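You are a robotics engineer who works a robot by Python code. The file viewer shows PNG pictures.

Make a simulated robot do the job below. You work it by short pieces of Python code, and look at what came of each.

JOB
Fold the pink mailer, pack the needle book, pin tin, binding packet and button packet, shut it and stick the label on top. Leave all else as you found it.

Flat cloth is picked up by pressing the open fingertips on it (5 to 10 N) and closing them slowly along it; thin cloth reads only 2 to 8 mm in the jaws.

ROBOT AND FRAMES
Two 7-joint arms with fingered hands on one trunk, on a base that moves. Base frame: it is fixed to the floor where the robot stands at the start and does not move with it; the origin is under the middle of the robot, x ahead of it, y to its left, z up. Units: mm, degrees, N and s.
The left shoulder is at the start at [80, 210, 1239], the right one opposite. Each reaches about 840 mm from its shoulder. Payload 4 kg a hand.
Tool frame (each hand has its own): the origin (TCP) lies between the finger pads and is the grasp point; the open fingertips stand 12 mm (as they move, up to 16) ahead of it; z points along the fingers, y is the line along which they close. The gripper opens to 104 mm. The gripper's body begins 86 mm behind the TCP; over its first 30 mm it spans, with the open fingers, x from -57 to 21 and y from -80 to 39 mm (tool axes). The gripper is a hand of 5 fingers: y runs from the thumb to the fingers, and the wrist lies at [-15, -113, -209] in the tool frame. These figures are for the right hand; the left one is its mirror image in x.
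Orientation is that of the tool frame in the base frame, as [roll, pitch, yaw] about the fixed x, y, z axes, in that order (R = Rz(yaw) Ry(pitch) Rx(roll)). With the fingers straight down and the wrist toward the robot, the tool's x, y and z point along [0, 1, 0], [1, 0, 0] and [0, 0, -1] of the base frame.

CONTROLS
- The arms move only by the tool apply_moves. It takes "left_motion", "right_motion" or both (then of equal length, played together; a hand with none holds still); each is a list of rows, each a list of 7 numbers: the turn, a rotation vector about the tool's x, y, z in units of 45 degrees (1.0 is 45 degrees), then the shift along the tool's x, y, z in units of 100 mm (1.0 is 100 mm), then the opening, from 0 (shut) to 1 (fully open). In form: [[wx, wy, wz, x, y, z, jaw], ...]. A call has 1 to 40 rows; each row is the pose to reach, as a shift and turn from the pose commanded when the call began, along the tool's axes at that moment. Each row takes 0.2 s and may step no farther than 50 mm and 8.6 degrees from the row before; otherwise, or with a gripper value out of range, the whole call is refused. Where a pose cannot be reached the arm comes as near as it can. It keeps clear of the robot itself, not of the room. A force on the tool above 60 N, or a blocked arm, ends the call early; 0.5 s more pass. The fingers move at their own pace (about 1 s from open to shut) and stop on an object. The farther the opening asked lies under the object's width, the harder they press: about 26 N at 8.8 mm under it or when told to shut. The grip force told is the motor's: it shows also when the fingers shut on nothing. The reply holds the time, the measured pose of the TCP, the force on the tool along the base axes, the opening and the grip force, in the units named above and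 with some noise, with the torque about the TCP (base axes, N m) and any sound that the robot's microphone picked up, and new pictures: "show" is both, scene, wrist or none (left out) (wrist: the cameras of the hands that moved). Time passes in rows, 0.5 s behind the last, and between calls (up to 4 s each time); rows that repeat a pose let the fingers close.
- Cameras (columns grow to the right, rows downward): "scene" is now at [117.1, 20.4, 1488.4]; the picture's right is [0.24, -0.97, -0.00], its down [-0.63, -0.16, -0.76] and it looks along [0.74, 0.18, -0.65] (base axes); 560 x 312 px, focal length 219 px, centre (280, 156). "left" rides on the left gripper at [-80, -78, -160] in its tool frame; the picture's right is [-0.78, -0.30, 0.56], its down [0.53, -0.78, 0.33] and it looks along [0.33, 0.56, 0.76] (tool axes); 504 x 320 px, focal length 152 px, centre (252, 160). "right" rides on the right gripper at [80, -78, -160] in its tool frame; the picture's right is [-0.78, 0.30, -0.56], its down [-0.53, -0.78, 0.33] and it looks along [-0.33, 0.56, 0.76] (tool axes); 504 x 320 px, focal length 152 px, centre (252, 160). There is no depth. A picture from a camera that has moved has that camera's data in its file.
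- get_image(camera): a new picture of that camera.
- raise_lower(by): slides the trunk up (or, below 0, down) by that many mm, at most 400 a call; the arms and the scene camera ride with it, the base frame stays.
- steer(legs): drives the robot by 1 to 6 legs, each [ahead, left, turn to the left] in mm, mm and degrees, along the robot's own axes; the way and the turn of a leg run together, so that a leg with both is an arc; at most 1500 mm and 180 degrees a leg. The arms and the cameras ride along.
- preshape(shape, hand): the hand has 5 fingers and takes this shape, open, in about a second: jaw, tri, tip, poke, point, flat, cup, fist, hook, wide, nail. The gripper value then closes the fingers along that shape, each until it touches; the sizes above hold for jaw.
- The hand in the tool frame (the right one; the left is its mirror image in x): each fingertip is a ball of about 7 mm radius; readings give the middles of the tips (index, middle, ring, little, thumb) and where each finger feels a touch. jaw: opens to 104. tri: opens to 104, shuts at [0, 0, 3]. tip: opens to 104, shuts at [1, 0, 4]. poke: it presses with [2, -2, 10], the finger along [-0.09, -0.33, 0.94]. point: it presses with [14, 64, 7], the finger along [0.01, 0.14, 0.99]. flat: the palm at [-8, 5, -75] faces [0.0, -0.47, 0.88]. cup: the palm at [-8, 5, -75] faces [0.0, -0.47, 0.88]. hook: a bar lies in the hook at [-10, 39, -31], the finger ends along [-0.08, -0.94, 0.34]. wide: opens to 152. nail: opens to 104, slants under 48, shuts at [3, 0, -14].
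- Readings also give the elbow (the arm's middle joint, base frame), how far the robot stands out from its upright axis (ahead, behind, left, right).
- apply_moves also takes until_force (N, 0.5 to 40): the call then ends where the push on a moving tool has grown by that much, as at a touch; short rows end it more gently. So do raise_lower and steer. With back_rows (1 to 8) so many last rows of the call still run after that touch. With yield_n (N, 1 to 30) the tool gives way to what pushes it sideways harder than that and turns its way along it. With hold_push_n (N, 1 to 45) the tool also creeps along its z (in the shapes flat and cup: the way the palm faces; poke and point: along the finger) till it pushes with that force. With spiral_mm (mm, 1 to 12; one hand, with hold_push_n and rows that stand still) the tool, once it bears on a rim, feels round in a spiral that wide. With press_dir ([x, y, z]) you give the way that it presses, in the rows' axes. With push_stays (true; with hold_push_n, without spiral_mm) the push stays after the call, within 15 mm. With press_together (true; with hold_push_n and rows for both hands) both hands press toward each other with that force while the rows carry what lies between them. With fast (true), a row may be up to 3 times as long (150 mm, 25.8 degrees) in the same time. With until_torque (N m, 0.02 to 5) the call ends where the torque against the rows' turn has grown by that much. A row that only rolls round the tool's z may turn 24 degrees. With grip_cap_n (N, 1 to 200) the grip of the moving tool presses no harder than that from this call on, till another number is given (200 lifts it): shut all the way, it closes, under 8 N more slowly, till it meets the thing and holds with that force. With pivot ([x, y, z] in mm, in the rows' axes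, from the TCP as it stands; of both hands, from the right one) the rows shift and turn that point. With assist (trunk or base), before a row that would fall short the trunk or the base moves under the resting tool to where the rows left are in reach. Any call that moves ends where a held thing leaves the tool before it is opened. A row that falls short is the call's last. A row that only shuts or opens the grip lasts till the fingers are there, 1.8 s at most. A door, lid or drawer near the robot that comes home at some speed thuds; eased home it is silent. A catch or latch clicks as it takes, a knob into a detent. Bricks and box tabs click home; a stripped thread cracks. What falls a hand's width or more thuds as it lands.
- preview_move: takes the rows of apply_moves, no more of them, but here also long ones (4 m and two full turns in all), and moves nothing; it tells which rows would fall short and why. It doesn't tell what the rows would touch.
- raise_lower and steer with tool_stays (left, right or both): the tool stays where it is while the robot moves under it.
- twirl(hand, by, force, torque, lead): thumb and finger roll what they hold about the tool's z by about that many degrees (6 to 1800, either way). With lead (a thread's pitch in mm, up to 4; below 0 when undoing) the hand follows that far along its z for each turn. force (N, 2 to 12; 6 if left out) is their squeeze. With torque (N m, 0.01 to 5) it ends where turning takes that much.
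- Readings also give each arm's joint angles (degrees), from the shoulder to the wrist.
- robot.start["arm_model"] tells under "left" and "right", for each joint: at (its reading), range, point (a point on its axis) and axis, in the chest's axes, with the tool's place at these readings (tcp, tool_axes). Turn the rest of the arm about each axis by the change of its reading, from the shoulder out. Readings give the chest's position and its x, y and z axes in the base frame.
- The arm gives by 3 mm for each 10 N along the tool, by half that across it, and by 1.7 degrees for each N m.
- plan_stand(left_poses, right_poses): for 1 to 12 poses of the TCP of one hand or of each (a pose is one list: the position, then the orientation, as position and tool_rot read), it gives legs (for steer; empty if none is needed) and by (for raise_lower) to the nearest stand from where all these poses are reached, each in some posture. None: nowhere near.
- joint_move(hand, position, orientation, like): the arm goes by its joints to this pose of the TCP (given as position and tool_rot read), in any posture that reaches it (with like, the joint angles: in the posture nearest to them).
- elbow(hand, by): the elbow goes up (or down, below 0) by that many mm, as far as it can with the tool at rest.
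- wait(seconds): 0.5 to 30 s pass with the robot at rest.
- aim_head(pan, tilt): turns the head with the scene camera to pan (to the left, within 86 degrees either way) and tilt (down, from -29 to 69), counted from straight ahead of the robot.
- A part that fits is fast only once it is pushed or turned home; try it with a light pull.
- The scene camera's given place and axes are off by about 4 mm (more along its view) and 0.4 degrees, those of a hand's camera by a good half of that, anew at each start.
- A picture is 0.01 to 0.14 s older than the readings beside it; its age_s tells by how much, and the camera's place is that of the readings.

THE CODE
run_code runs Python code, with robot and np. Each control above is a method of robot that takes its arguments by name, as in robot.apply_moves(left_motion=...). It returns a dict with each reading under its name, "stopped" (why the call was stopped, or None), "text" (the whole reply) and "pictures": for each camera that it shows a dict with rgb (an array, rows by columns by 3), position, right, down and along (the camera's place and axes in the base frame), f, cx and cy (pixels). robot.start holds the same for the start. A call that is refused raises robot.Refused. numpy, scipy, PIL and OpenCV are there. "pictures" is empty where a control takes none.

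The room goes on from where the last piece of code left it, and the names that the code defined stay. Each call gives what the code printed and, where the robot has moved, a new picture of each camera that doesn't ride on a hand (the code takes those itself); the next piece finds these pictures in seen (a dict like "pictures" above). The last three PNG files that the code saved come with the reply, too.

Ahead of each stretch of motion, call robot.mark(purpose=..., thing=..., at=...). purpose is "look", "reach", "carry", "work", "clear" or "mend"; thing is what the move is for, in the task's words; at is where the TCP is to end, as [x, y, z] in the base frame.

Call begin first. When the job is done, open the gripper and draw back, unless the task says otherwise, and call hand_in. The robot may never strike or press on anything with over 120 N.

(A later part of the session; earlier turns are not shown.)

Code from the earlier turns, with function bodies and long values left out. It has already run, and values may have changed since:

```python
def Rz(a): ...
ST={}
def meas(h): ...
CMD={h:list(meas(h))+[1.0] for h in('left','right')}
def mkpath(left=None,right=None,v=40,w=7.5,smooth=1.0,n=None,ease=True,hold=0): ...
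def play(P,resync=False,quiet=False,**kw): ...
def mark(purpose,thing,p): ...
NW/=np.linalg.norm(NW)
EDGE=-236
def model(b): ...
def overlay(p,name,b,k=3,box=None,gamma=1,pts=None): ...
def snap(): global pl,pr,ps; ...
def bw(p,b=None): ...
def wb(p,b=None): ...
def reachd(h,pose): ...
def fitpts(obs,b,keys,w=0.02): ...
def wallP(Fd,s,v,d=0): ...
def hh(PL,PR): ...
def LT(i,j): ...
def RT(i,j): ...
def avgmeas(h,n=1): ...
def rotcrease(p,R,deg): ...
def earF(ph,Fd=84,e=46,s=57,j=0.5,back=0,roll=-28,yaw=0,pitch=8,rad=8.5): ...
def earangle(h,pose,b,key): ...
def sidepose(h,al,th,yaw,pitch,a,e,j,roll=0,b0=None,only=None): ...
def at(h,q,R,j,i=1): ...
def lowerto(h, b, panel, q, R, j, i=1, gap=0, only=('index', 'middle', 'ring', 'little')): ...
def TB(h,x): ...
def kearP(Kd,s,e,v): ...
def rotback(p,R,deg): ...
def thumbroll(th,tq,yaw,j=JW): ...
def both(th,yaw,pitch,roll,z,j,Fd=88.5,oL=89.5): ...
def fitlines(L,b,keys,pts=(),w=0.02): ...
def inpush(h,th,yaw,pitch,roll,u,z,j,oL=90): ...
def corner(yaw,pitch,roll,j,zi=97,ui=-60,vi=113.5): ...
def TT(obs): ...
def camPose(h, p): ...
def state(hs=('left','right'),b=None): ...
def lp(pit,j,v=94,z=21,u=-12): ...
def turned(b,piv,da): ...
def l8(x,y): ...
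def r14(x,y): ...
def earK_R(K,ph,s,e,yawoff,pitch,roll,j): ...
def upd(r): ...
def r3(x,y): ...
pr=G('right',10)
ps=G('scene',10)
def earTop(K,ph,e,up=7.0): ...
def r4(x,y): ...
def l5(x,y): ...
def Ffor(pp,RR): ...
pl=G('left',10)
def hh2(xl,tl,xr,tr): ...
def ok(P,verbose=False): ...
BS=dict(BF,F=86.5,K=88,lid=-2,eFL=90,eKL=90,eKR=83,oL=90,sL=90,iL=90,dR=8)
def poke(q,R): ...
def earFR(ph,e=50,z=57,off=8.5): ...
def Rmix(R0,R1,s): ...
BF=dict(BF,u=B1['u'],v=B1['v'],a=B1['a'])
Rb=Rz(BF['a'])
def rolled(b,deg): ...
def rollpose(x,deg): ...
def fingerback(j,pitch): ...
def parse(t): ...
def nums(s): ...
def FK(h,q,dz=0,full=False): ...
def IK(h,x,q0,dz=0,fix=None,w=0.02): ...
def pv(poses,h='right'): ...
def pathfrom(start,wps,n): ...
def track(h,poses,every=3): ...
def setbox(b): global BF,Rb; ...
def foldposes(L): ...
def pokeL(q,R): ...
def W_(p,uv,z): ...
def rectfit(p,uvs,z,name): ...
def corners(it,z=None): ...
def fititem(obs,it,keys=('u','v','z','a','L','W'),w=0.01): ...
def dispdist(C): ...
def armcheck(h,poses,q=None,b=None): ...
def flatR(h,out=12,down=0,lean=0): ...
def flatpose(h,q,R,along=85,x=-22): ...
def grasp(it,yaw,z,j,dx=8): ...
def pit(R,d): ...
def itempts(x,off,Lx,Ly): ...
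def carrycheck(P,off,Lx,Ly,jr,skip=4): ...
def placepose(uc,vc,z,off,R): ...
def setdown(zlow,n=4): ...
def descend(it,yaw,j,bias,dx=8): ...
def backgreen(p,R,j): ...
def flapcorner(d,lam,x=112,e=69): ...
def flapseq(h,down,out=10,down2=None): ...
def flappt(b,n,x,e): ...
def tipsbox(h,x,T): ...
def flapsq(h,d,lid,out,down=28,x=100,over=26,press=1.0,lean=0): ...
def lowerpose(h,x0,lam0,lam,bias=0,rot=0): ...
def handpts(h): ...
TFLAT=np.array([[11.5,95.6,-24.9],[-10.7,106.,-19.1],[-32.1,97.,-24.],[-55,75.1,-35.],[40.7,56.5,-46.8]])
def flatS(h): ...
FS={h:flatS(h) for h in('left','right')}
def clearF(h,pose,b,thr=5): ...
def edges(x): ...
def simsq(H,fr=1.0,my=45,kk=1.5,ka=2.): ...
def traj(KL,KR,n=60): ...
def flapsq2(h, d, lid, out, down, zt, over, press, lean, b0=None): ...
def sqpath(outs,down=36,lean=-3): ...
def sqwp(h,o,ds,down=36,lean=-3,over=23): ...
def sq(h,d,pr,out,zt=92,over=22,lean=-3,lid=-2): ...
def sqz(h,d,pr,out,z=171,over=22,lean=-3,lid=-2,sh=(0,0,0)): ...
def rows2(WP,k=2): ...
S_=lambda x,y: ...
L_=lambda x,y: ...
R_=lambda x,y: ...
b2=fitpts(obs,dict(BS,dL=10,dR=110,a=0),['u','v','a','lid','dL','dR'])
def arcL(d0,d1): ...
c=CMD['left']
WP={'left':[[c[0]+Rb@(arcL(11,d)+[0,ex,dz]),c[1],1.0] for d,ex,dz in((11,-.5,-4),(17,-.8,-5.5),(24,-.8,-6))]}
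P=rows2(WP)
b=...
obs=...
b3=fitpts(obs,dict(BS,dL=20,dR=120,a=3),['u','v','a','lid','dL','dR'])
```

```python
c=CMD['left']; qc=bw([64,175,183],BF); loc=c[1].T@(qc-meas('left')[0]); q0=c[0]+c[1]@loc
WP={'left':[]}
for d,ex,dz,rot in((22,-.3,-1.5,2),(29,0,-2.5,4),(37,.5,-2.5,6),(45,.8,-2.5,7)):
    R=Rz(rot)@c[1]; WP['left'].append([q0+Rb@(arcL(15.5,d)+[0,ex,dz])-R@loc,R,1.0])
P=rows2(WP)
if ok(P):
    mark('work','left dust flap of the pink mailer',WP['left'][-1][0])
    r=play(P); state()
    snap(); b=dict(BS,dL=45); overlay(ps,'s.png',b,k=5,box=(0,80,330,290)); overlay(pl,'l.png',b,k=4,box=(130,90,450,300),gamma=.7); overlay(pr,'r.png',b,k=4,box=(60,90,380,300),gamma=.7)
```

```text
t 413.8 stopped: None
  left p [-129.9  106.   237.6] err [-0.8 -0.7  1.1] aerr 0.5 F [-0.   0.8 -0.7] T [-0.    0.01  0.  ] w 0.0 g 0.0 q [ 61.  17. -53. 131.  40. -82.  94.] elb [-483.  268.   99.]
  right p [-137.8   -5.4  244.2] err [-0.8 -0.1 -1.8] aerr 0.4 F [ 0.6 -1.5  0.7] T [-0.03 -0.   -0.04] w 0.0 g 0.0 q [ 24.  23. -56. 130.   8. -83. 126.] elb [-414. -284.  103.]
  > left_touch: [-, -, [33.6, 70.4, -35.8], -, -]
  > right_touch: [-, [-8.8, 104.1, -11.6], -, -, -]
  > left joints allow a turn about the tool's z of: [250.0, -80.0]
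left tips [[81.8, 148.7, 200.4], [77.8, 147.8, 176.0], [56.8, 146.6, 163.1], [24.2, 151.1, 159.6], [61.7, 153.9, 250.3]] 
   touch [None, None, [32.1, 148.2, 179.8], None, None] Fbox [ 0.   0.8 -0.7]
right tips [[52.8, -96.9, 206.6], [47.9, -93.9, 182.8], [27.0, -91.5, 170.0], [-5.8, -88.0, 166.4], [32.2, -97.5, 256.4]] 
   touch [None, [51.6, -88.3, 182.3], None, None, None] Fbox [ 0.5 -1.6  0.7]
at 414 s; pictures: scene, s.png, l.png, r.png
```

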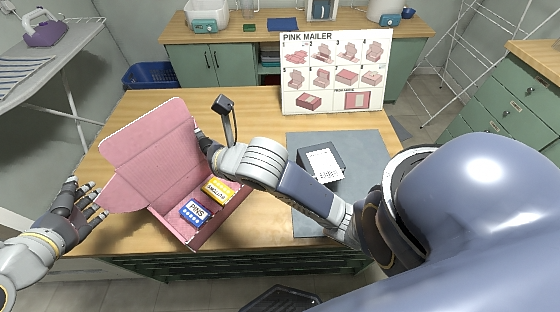

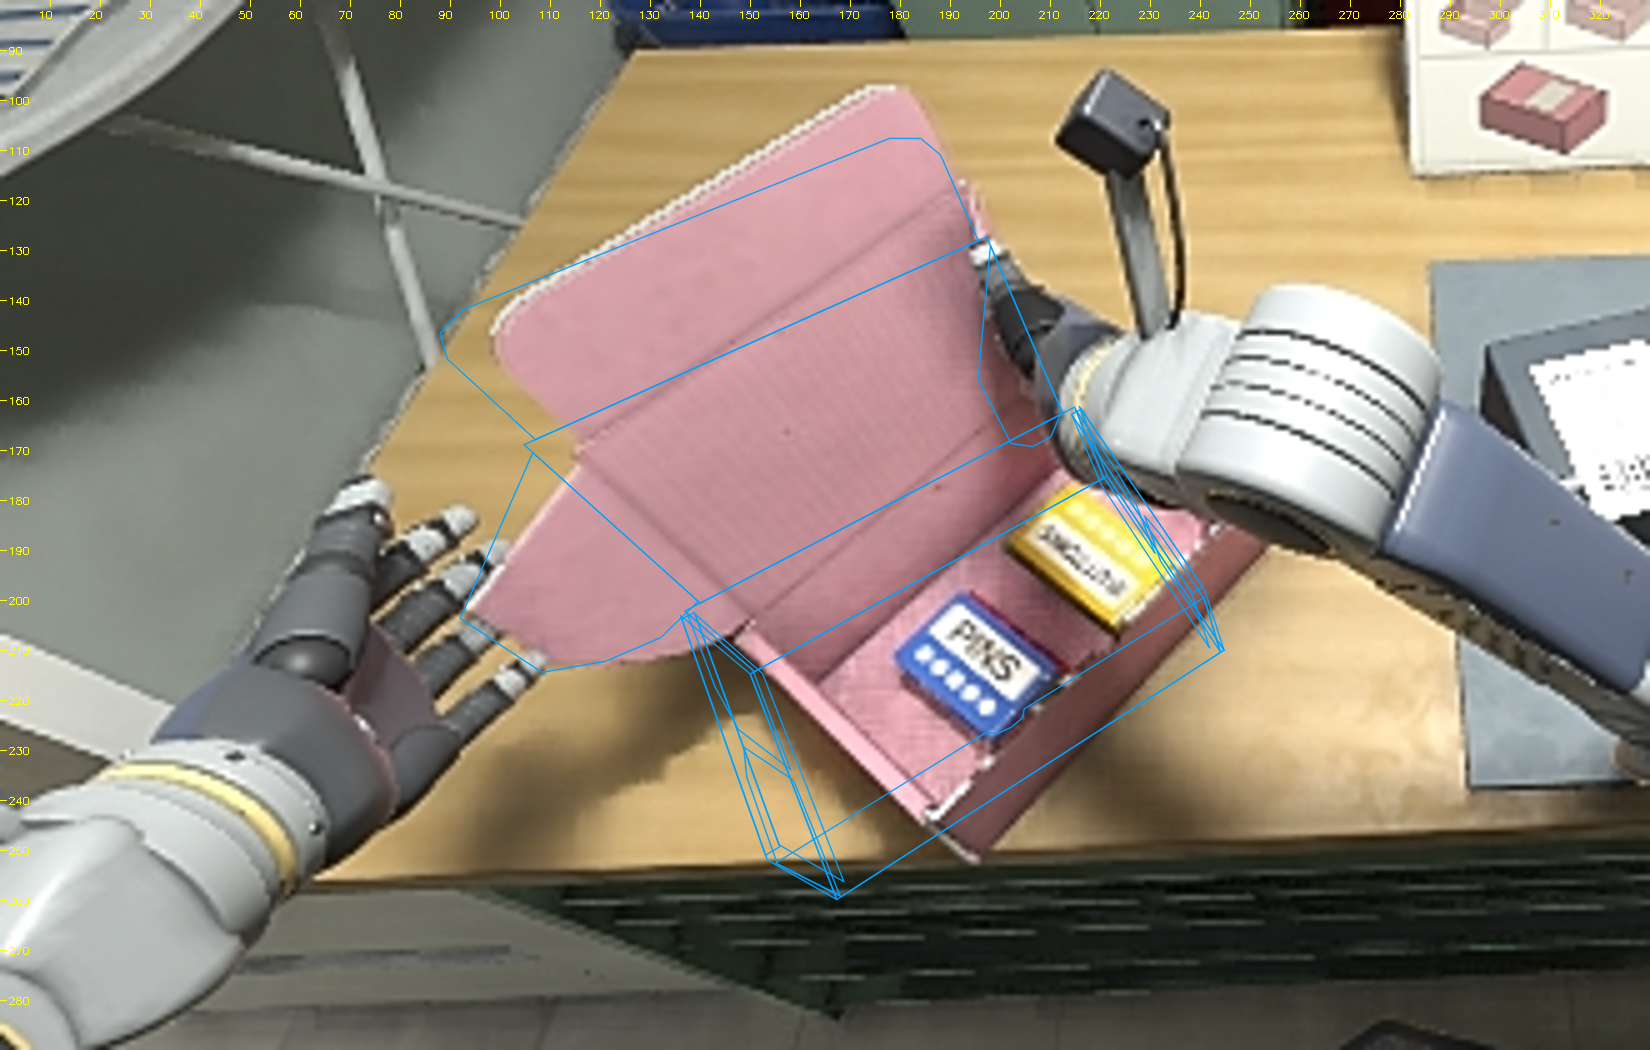

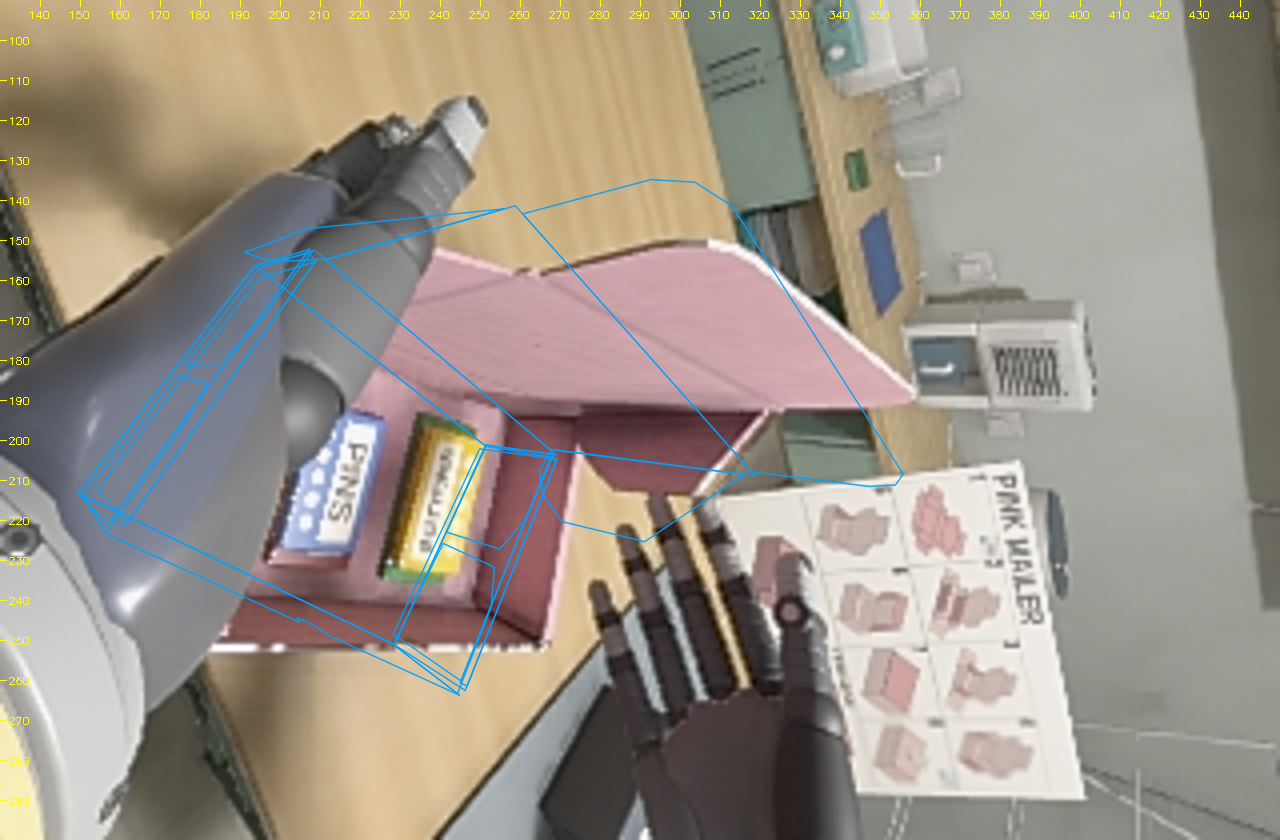

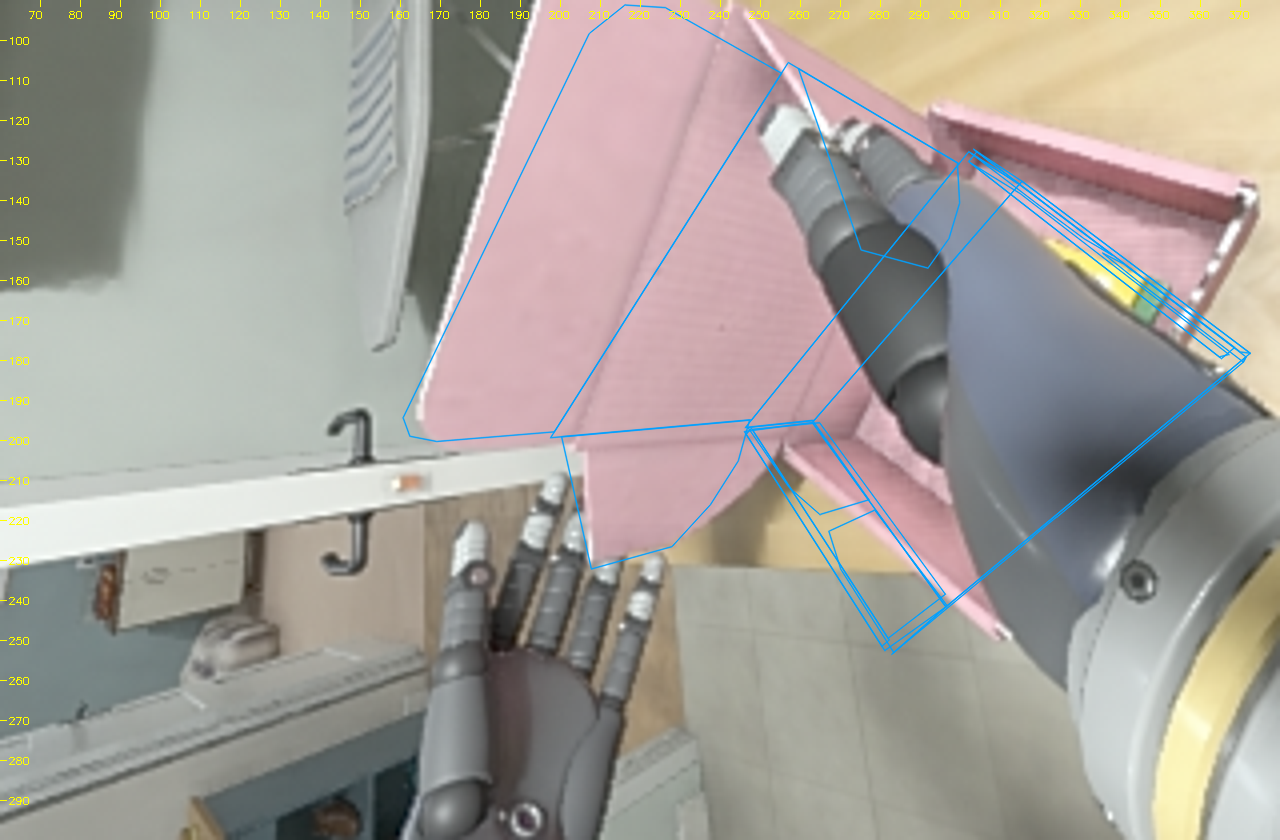

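```python
obs=[(ps,'lid',2,S_(576,453)),(ps,'lid',1,S_(962,182)),(ps,'lid',3,S_(748,622)),(ps,'dL',2,S_(467,610)),(ps,'front',2,S_(928,822)),(ps,'bottom',3,S_(978,862)),
(pl,'lid',2,L_(530,272)),(pl,'lid',1,L_(772,410)),(pl,'lid',0,L_(580,408)),(pl,'front',8,L_(548,647)),(pl,'dR',2,L_(698,494)),(pl,'dR',3,L_(612,489)),
(pr,'lid',2,R_(578,446)),(pr,'dL',2,R_(592,568)),(pr,'front',2,R_(1003,637)),(pr,'lid',3,R_(790,443)),(pr,'front',8,R_(1254,188)),(pr,'lid',0,R_(932,113))]
b4=fitpts(obs,dict(BS,dL=15,dR=110,a=25),['u','v','a','lid','dL','dR'])
BS.update(lid=b4['lid'],dL=b4['dL'],dR=b4['dR']); setbox(b4); state()
overlay(ps,'s.png',BS,k=5,box=(0,80,330,290)); overlay(pl,'l.png',BS,k=4,box=(130,90,450,300),gamma=.9); overlay(pr,'r.png',BS,k=4,box=(100,50,420,260),gamma=.9)
for n in 'LR': print(wb(flappt(BS,n,105,0)[0],BF).round(1),wb(flappt(BS,n,105,69)[0],BF).round(1))
print(model(BS)['bottom'][:,:2]@NW[:2]-EDGE, model(BS)['bottom'].round())
for h in FS: print(clearF(h,list(meas(h))+[1],BS,10))
```

```text
{'u': -124.5, 'v': -18.8, 'a': 21.6, 'lid': -4.3, 'dL': 7.2, 'dR': 124.7} res [-0.7  0.3  0.3  0.2  0.9 -0.2 -0.   0.9  0.7 -1.  -0.9 -0.4 -2.4 -0.6  0.7 -0.6 -1.4  1.3 -1.6  0.1 -1.5  0.7 -0.7  0.2 -0.2 -0.1  0.4 -0.9  1.1 -1.8 -0.1
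 -2.5  0.4 -0.2 -1.   0.5]
left tips [[126.6, 156.3, 200.4], [122.5, 156.6, 176.0], [102.0, 161.6, 163.1], [72.2, 175.5, 159.6], [108.9, 167.2, 250.3]] 
   touch [None, None, [78.9, 170.5, 179.8], None, None] Fbox [ 0.3  0.8 -0.7]
right tips [[26.4, -69.8, 206.6], [22.5, -65.5, 182.8], [3.3, -57.1, 170.0], [-27.0, -44.0, 166.4], [6.5, -64.3, 256.4]] 
   touch [None, [27.8, -61.2, 182.3], None, None, None] Fbox [ 0.  -1.7  0.7]
[ 87.5 106.5 183. ] [ 78.9 175.  183.8]
[  87.5 -106.5  183. ] [ 31.  -67.3 188.2]
[177.58406421 274.94202857  94.42979605  -2.92816831] [[-153. -156.    2.]
 [ -10.  -99.    2.]
 [ -96.  118.    2.]
 [-239.   62.    2.]]
{'middle>dL': 6.0, 'ring>dL': 0.3, 'little>dL': 4.7, 'littletip>dL': -2.2}
{'indextip>dR': 0.3, 'middle>dR': 8.0, 'middletip>dR': -0.1}
at 414 s; pictures: s.png, l.png, r.png
```

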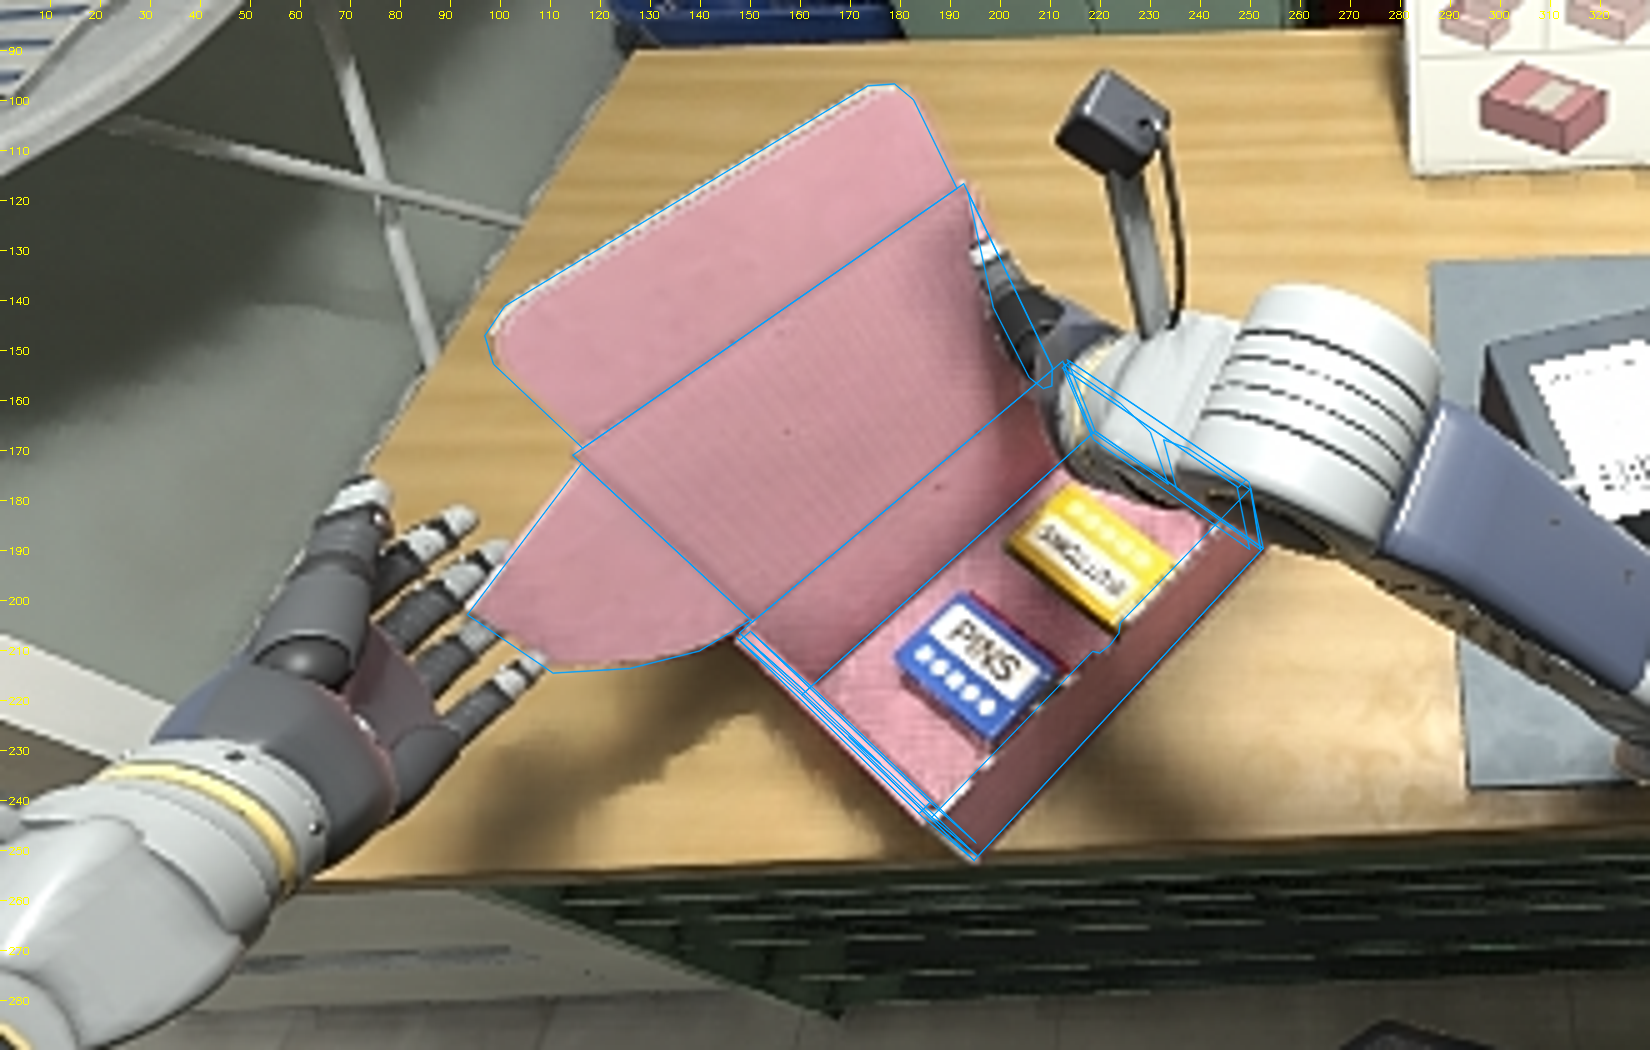

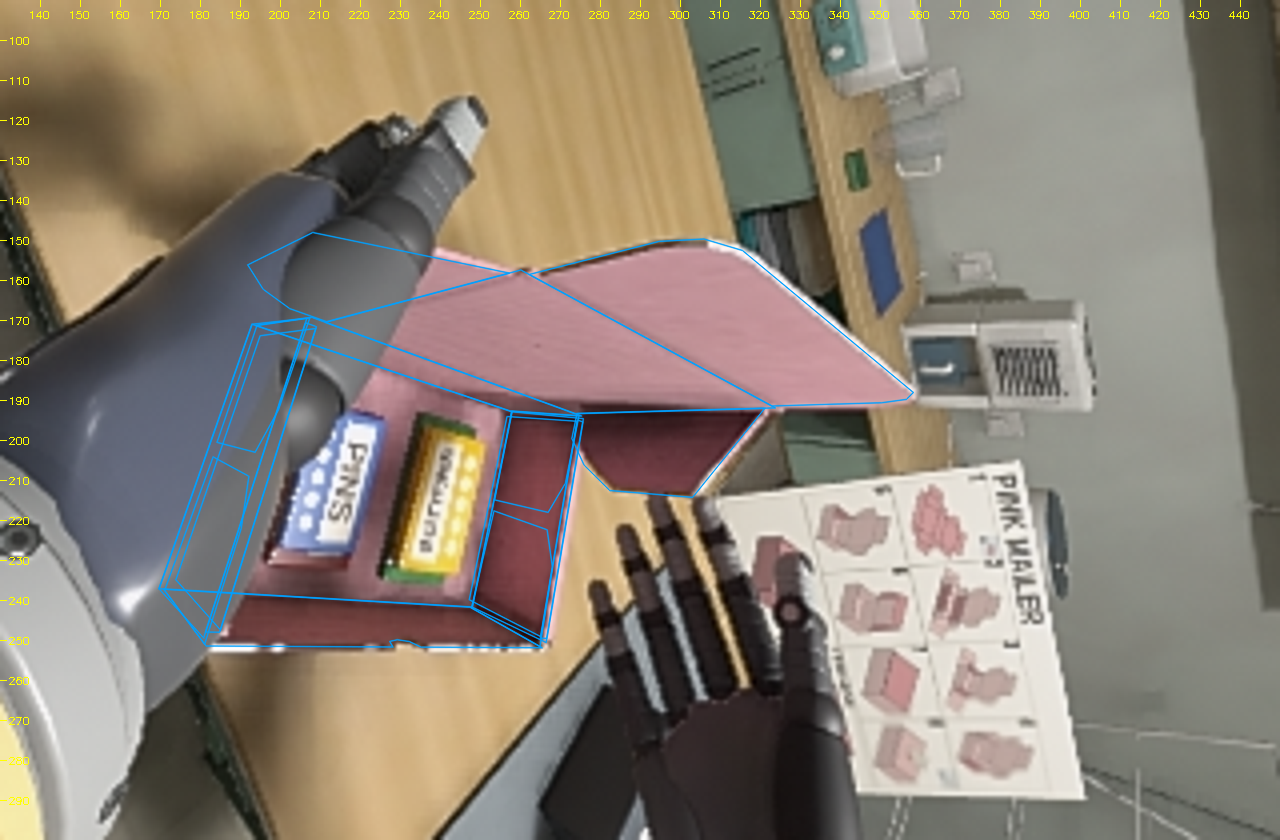

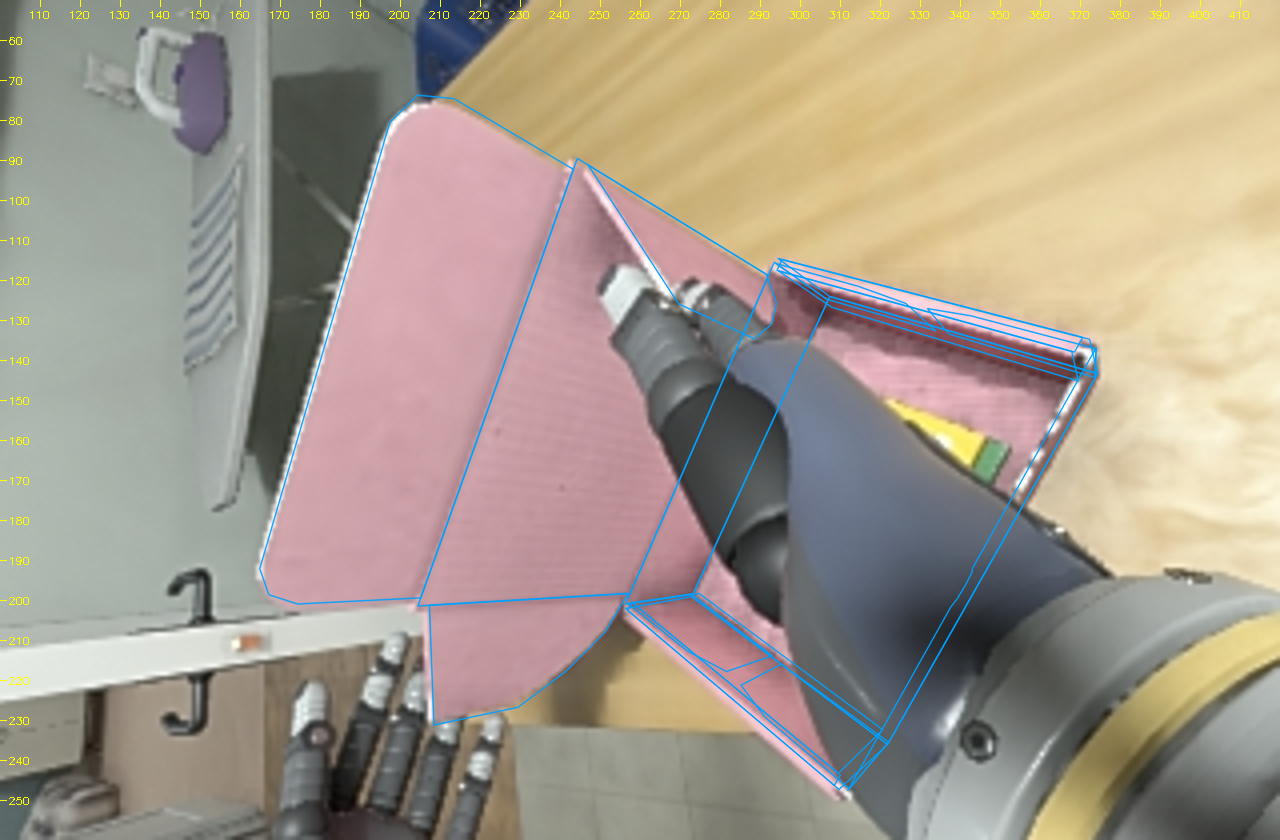

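```python
h='right'; c=CMD[h]; tipM=TFLAT[1]
def Rpos(d,r,z=183): return np.array([87.5-r*np.sin(np.radians(d)),-106.5-r*np.cos(np.radians(d)),z])
Rend=flatR(h,-3,36,-3)
WP=[]
for d,r_,f in((119,89,.08),(102,92,.55),(84,92,1)):
    R=Rmix(c[1],Rend,f); WP.append([bw(Rpos(d,r_),BF)-R@tipM,R,1.0])
P=mkpath(right=WP,v=16,w=5.5,smooth=.5)
for dd in(125,100,80,60): print(dd,[min(list(clearF(h,x,dict(BS,dR=dd),30).values())+[30]) for x in P[h]])
track(h,P[h],3); armcheck(h,P[h]); print(reachd('left',CMD['left']))
if ok(P):
    mark('mend','right dust flap of the pink mailer',WP[-1][0])
    r=play(P); state()
    snap(); b=dict(BS,dR=90); overlay(ps,'s.png',b,k=5,box=(0,80,330,290)); overlay(pl,'l.png',b,k=4,box=(130,90,450,300),gamma=.9); overlay(pr,'r.png',b,k=4,box=(100,50,420,260),gamma=.9)
```

```text
125 [4.6, 13.6, 19.1, 26.2, 30, 30, 30, 30]
100 [18.8, 20.4, 14.9, 12.7, 12.9, 15.1, 20.4, 23.6]
80 [30, 30, 30, 30, 24.4, 17.6, 14.3, 14.0]
60 [30, 30, 30, 30, 30, 30, 30, 30]
   0 [ 26.  22. -56. 131.  10. -83. 124.] 0.0 elb [-422. -286.  105.]
   3 [ 40.  17. -52. 133.  33. -84. 102.] 0.0 elb [-458. -289.   97.]
   6 [ 50.  22. -44. 126.  59. -89.  84.] 0.0 elb [-453. -313.  104.]
   7 [ 51.  23. -43. 124.  62. -90.  81.] 0.0 elb [-451. -318.  106.]
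right forearm to disp 84 table 45 box 208; q6 -90..-83 q end [ 51.  23. -43. 124.  62. -90.  81.]
220.2427145406408
t 416.8 stopped: None
  left p [-130.3  106.8  236.6] err [-1.3  0.1  0.1] aerr 0.5 F [0.1 1.1 0.5] T [ 0.04 -0.01  0.02] w 0.0 g 0.0 q [ 61.  17. -53. 131.  41. -82.  95.] elb [-486.  269.   96.]
  right p [-168.4  -93.4  243.5] err [-0.7 -0.2 -2.2] aerr 0.1 F [-0.2 -0.5  0.7] T [ 0.02  0.01 -0.04] w 0.0 g 0.2 q [ 53.  23. -44. 125.  62. -90.  82.] elb [-452. -320.  106.]
  > left_touch: [-, -, [32.8, 73.0, -39.5], -, -]
  > right joints allow a turn about the tool's z of: [140.0, -230.0]
left tips [[126.3, 157.6, 199.2], [122.2, 157.9, 174.9], [102.5, 165.7, 161.9], [72.3, 179.7, 157.6], [108.7, 168.4, 249.2]] 
   touch [None, None, [80.9, 175.5, 179.0], None, None] Fbox [0.5 1.  0.5]
right tips [[0.1, -116.9, 205.8], [-4.4, -115.8, 180.7], [-26.2, -115.4, 169.2], [-59.3, -116.8, 165.5], [-20.2, -120.7, 255.6]] 
   touch [None, None, None, None, None] Fbox [-0.4 -0.4  0.7]
at 417 s; pictures: scene, s.png, l.png, r.png
```

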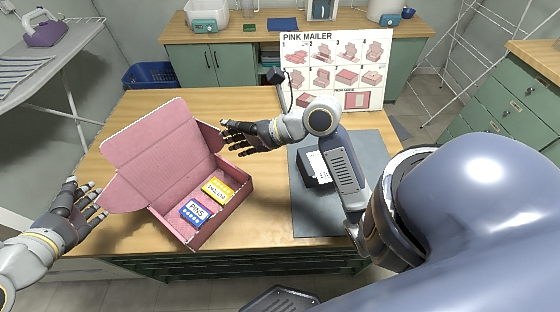

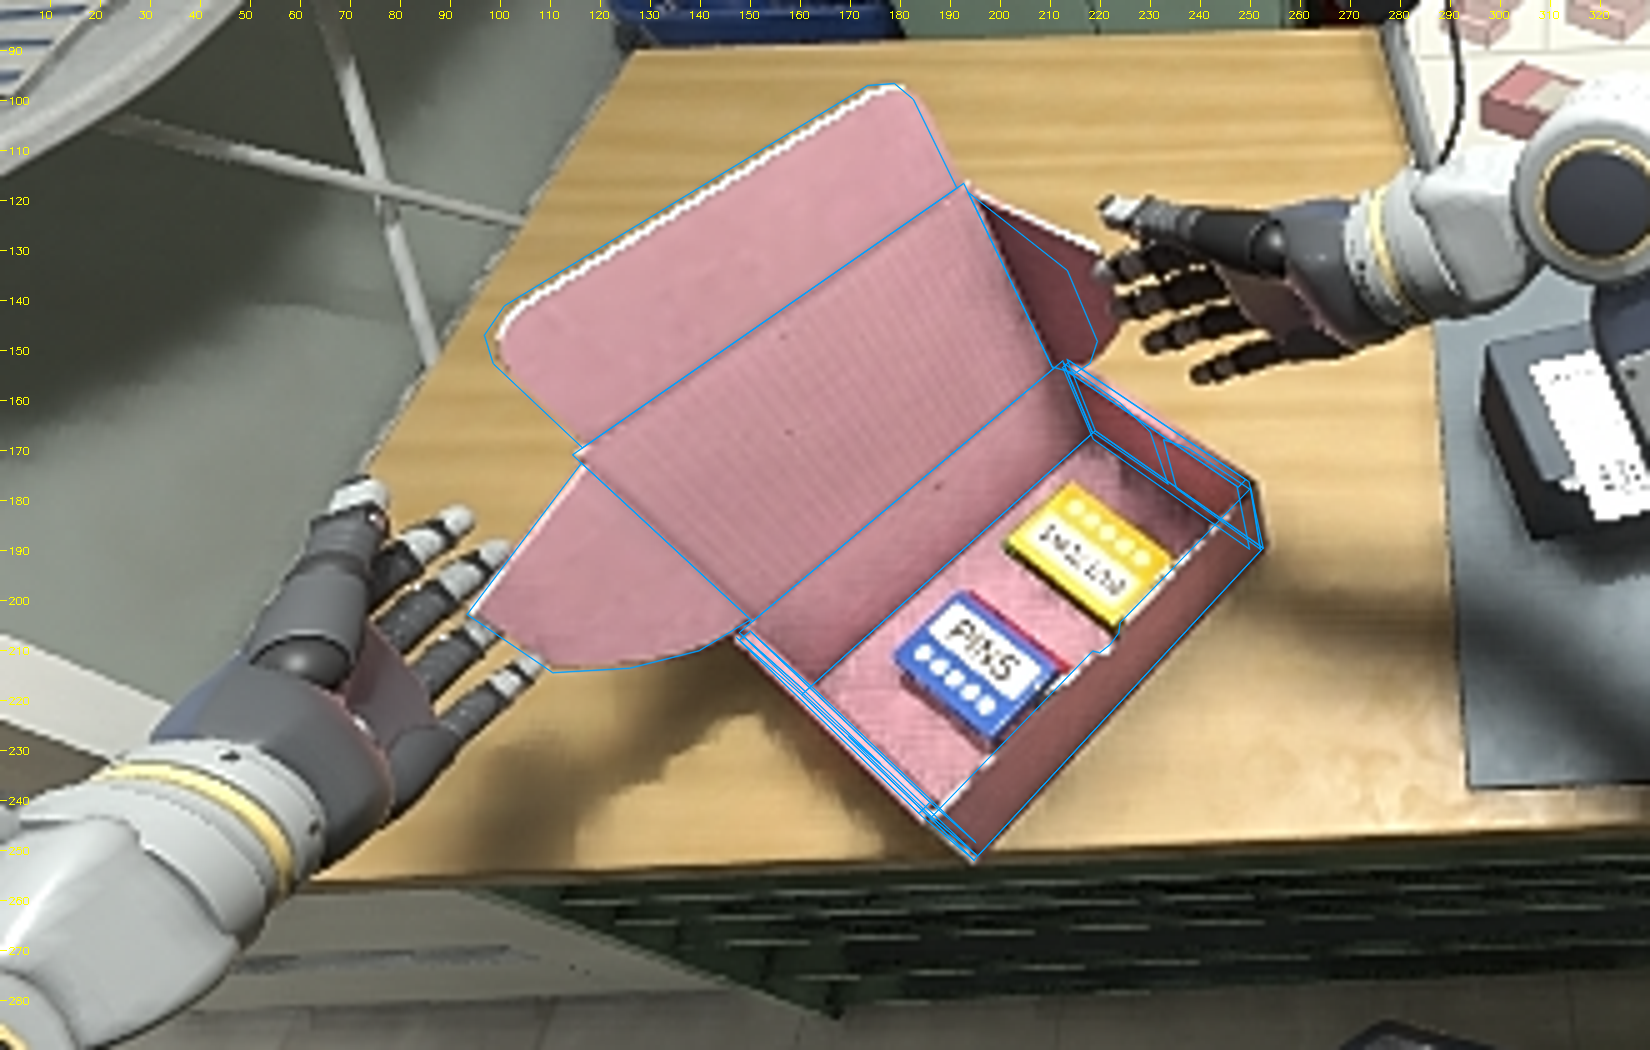

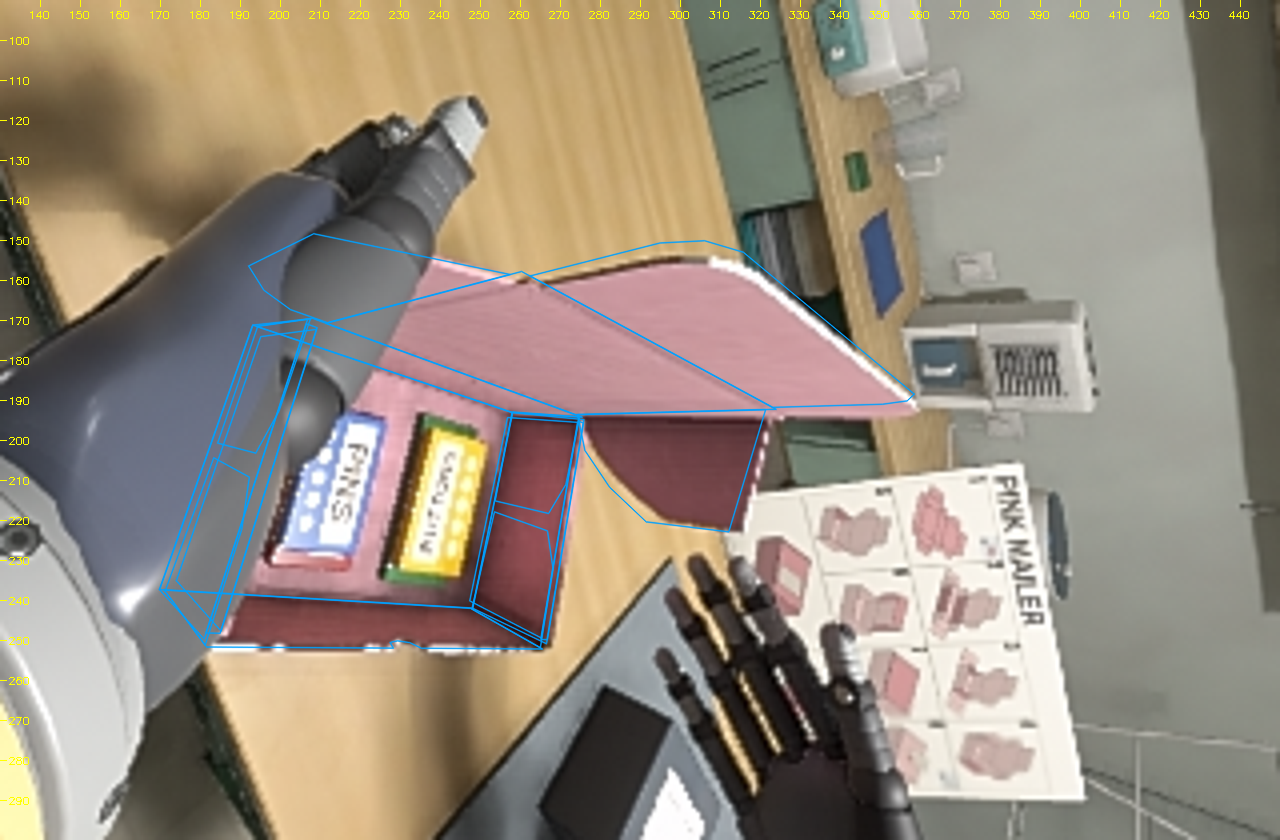

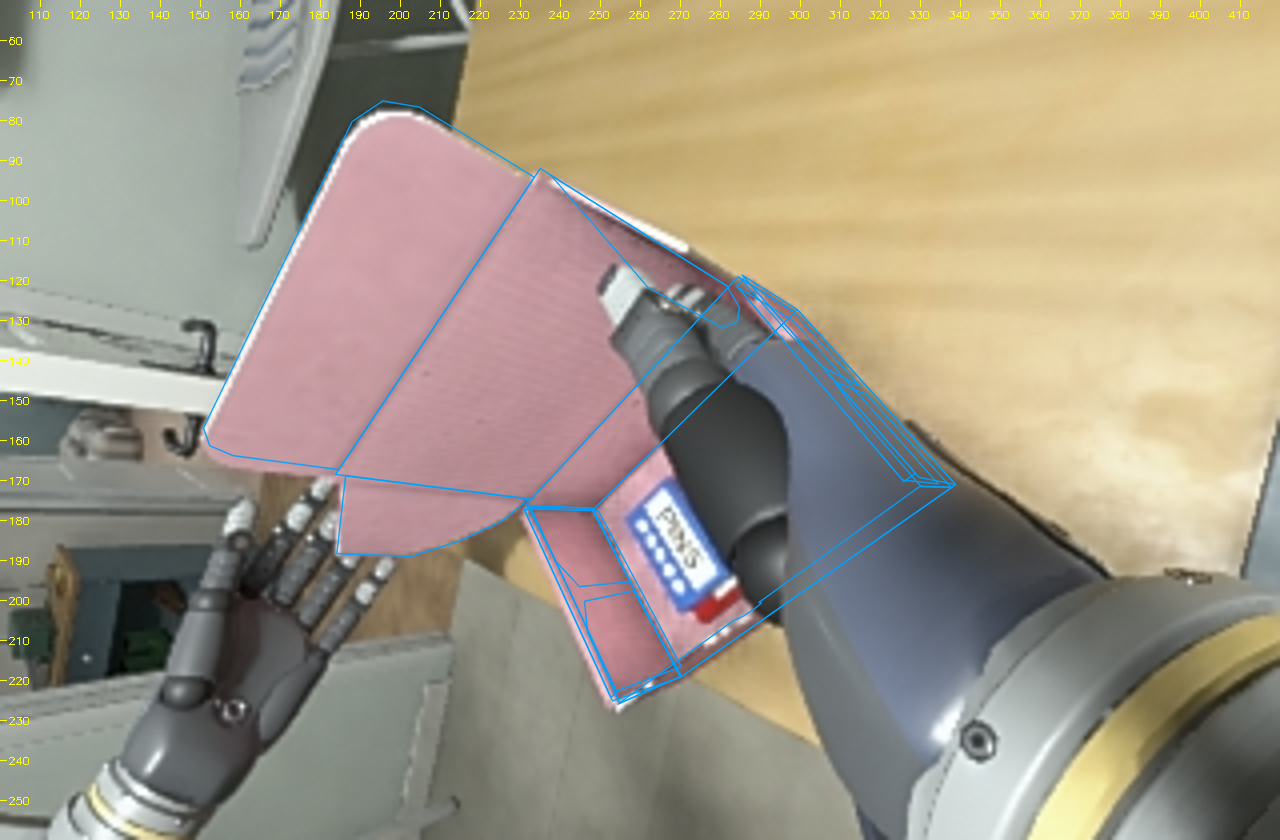

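```python
R_=lambda x,y:(100+x/4,50+y/4)
obs=[(ps,'lid',2,S_(578,457)),(ps,'lid',1,S_(966,185)),(ps,'lid',3,S_(750,622)),(ps,'dL',2,S_(470,614)),(ps,'front',2,S_(928,822)),(ps,'bottom',3,S_(978,862)),(ps,'dR',2,S_(1100,247)),(ps,'front',8,S_(1255,482)),(ps,'bottom',0,S_(1264,548)),
(pl,'lid',2,L_(528,281)),(pl,'lid',1,L_(776,417)),(pl,'lid',0,L_(584,416)),(pl,'front',8,L_(549,648)),(pl,'dR',2,L_(743,532)),
(pr,'lid',2,R_(334,478)),(pr,'dL',2,R_(338,555)),(pr,'front',2,R_(616,711)),(pr,'lid',3,R_(527,503)),(pr,'lid',1,R_(545,175)),(pr,'dR',2,R_(688,249))]
b5=fitpts(obs,dict(BS,dR=70),['u','v','a','lid','dL','dR'])
BS.update(lid=b5['lid'],dL=b5['dL'],dR=b5['dR']); setbox(b5); state()
for n in 'LR': print(wb(flappt(BS,n,105,0)[0],BF).round(1),wb(flappt(BS,n,105,69)[0],BF).round(1))
for d,o in((7,-10),(20,-10),(28,-10),(28,-14),(40,-10)):
    x=sqz('left',d,2,o,163,22,lid=BS['lid']); print(d,o,round(reachd('left',x)),pv([x],'left')[:60]); track('left',mkpath(left=[x],v=15)['left'],99)
print([W_(ps,uv,9).round() for uv in((286.5,131),(294,237),(386,129))])
```

```text
{'u': -125.3, 'v': -19.4, 'a': 21.6, 'lid': -3.0, 'dL': 5.6, 'dR': 72.1} res [-0.1  0.2  0.6  0.1  0.7 -0.1 -0.2  0.4  0.9 -0.9 -0.6 -0.3 -0.3  0.3 -0.6  1.3  0.   0.  -2.   0.1 -0.1 -0.2 -2.2 -0.1 -1.8  0.5  0.1  1.   0.6  0.2 -0.2
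 -0.   0.5 -1.6  1.  -0.9 -0.3 -0.7 -0.3 -0.5]
left tips [[127.1, 158.0, 199.2], [122.9, 158.3, 174.9], [103.2, 166.1, 161.9], [73.1, 180.0, 157.6], [109.4, 168.8, 249.2]] 
   touch [None, None, [81.7, 175.9, 179.0], None, None] Fbox [0.5 1.  0.5]
right tips [[1.1, -116.6, 205.8], [-3.4, -115.5, 180.7], [-25.2, -115.1, 169.2], [-58.2, -116.5, 165.5], [-19.2, -120.4, 255.6]] 
   touch [None, None, None, None, None] Fbox [-0.4 -0.4  0.7]
[ 85.2 106.5 183.2] [ 78.5 175.2 183.7]
[  85.2 -106.5  183.2] [  19.7 -127.7  187.8]
7 -10 198 every row is in reach
   0 [ 58.  16. -55. 132.  31. -81. 101.] 0.0 elb [-486.  260.   95.]
   1 [ 54.  14. -57. 134.  19. -81. 109.] 0.0 elb [-486.  252.   93.]
20 -10 185 every row is in reach
   0 [ 58.  14. -56. 134.  29. -82. 101.] 0.0 elb [-490.  254.   93.]
   1 [ 53.  11. -59. 137.  16. -82. 109.] 0.0 elb [-496.  239.   90.]
28 -10 179 every row is in reach
   0 [ 57.  13. -56. 134.  28. -82. 101.] 0.0 elb [-492.  250.   92.]
   1 [ 53.   9. -61. 138.  13. -83. 109.] 0.0 elb [-501.  232.   89.]
28 -14 181 every row is in reach
   0 [ 59.  14. -56. 134.  32. -83.  99.] 0.0 elb [-492.  252.   93.]
   1 [ 56.   9. -59. 137.  21. -83. 103.] 0.0 elb [-503.  233.   89.]
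40 -10 173 every row is in reach
   0 [ 59.  16. -54. 132.  37. -82.  97.] 0.0 elb [-486.  263.   96.]
   3 [ 51.   7. -63. 139.   9. -83. 110.] 0.0 elb [-506.  225.   88.]
[array([   1., -383.,    9.]), array([-347., -183.,    9.]), array([-194., -715.,    9.])]
at 417 s; pictures: scene
```

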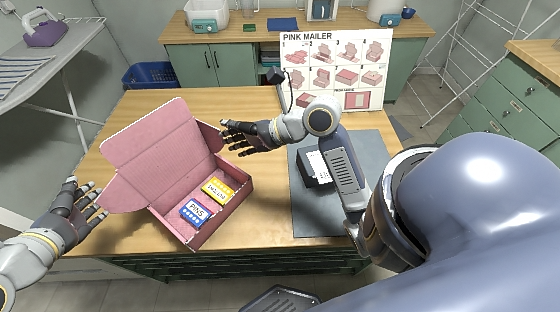

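```python
LID=BS['lid']
x=sqz('left',5.6,0,-22.2,162,22,lid=LID); print('left cmd-model',(Rb.T@(CMD['left'][0]-x[0])).round(1))
R=flatR('right',-3,36,-3)
def Rt(u,v,z=182,R=R): return [bw([u,v,z],BF)-R@TFLAT[1],R,1.0]
WR=[Rt(0,-140),Rt(22,-146),Rt(74,-141),Rt(79,-132),Rt(79.5,-120),Rt(79.5,-112.5)]
PR_=mkpath(right=WR,v=15,w=5.5,smooth=.5)['right']
print([min(list(clearF('right',x,BS,30).values())+[30]) for x in PR_]); print(clearF('right',PR_[-1],dict(BS,dR=90),4))
n=len(PR_)
WL=[sqz('left',5.6,0.3,-16,163,22,lid=LID),sqz('left',5.6,0.3,-10,164,22,lid=LID),sqz('left',6,1.5,-10,164,22,lid=LID)]
PL_=pathfrom(CMD['left'],WL[:2],n-3)+pathfrom(WL[1],WL[2:],3)
print([min(list(clearF('left',x,BS,30).values())+[30]) for x in PL_])
P={'left':PL_,'right':PR_}; print(len(PL_),len(PR_)); armcheck('right',PR_)
if ok(P):
    mark('work','dust flaps of the pink mailer',WR[-1][0])
    r=play(P); state()
    snap(); b=dict(BS,dR=92); overlay(ps,'s.png',b,k=5,box=(0,80,330,290)); overlay(pl,'l.png',b,k=4,box=(130,90,450,300),gamma=.9); overlay(pr,'r.png',b,k=4,box=(100,50,420,260),gamma=.9)
```

```text
left cmd-model [ 6.6 -2.3  0.5]
[12.4, 12.5, 9.5, 10.7, 8.6, 11.0, 6.2, -1.7, -4.2, -8.1]
{'indextip>lid': 0.2, 'middletip>lid': 0.2, 'index>dR': 3.9, 'indextip>dR': -0.8, 'middle>dR': 1.6, 'middletip>dR': -2.0, 'ring>dR': 1.5, 'ringtip>dR': -2.0, 'little>dR': 2.2, 'littletip>dR': -2.0}
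[-1.8, 0.1, 0.2, -0.2, -0.2, -0.3, -0.4, -0.8, -1.3, -1.8]
10 10
right forearm to disp 51 table 53 box 174; q6 -90..-78 q end [ 39.  35. -44. 109.  60. -78.  85.]
t 419.2 stopped: None
  left p [-121.2  101.8  237.3] err [ 0.6 -0.4 -0.7] aerr 0.5 F [-0.4  2.   0.6] T [0.06 0.02 0.03] w 0.0 g 0.1 q [ 54.  14. -57. 135.  19. -82. 109.] elb [-486.  250.   95.]
  right p [-91.7 -61.2 243.2] err [ 0.5 -1.5 -1.5] aerr 0.2 F [ 1.4 -1.1 -0.3] T [-0.08 -0.   -0.05] w 0.0 g 0.1 q [ 40.  35. -44. 110.  60. -78.  86.] elb [-393. -341.  131.]
  > left_touch: [-, -, [32.4, 75.0, -39.4], -, -]
  > right_touch: [-, -, [-33.4, 95.8, -19.5], -, -]
  > left joints allow a turn about the tool's z of: [260.0, -70.0]
  > right joints allow a turn about the tool's z of: [140.0, -220.0]
left tips [[123.7, 167.2, 200.1], [119.7, 166.6, 175.7], [98.0, 169.2, 162.7], [66.4, 177.3, 158.4], [104.1, 174.0, 250.0]] 
   touch [None, None, [77.4, 175.6, 178.9], None, None] Fbox [0.3 2.1 0.6]
right tips [[84.0, -115.7, 205.3], [79.0, -116.5, 180.0], [58.2, -115.3, 168.9], [25.5, -117.1, 165.2], [63.8, -118.8, 255.4]] 
   touch [None, None, [58.2, -109.8, 167.9], None, None] Fbox [ 0.9 -1.6 -0.3]
at 419 s; pictures: scene, s.png, l.png, r.png
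```

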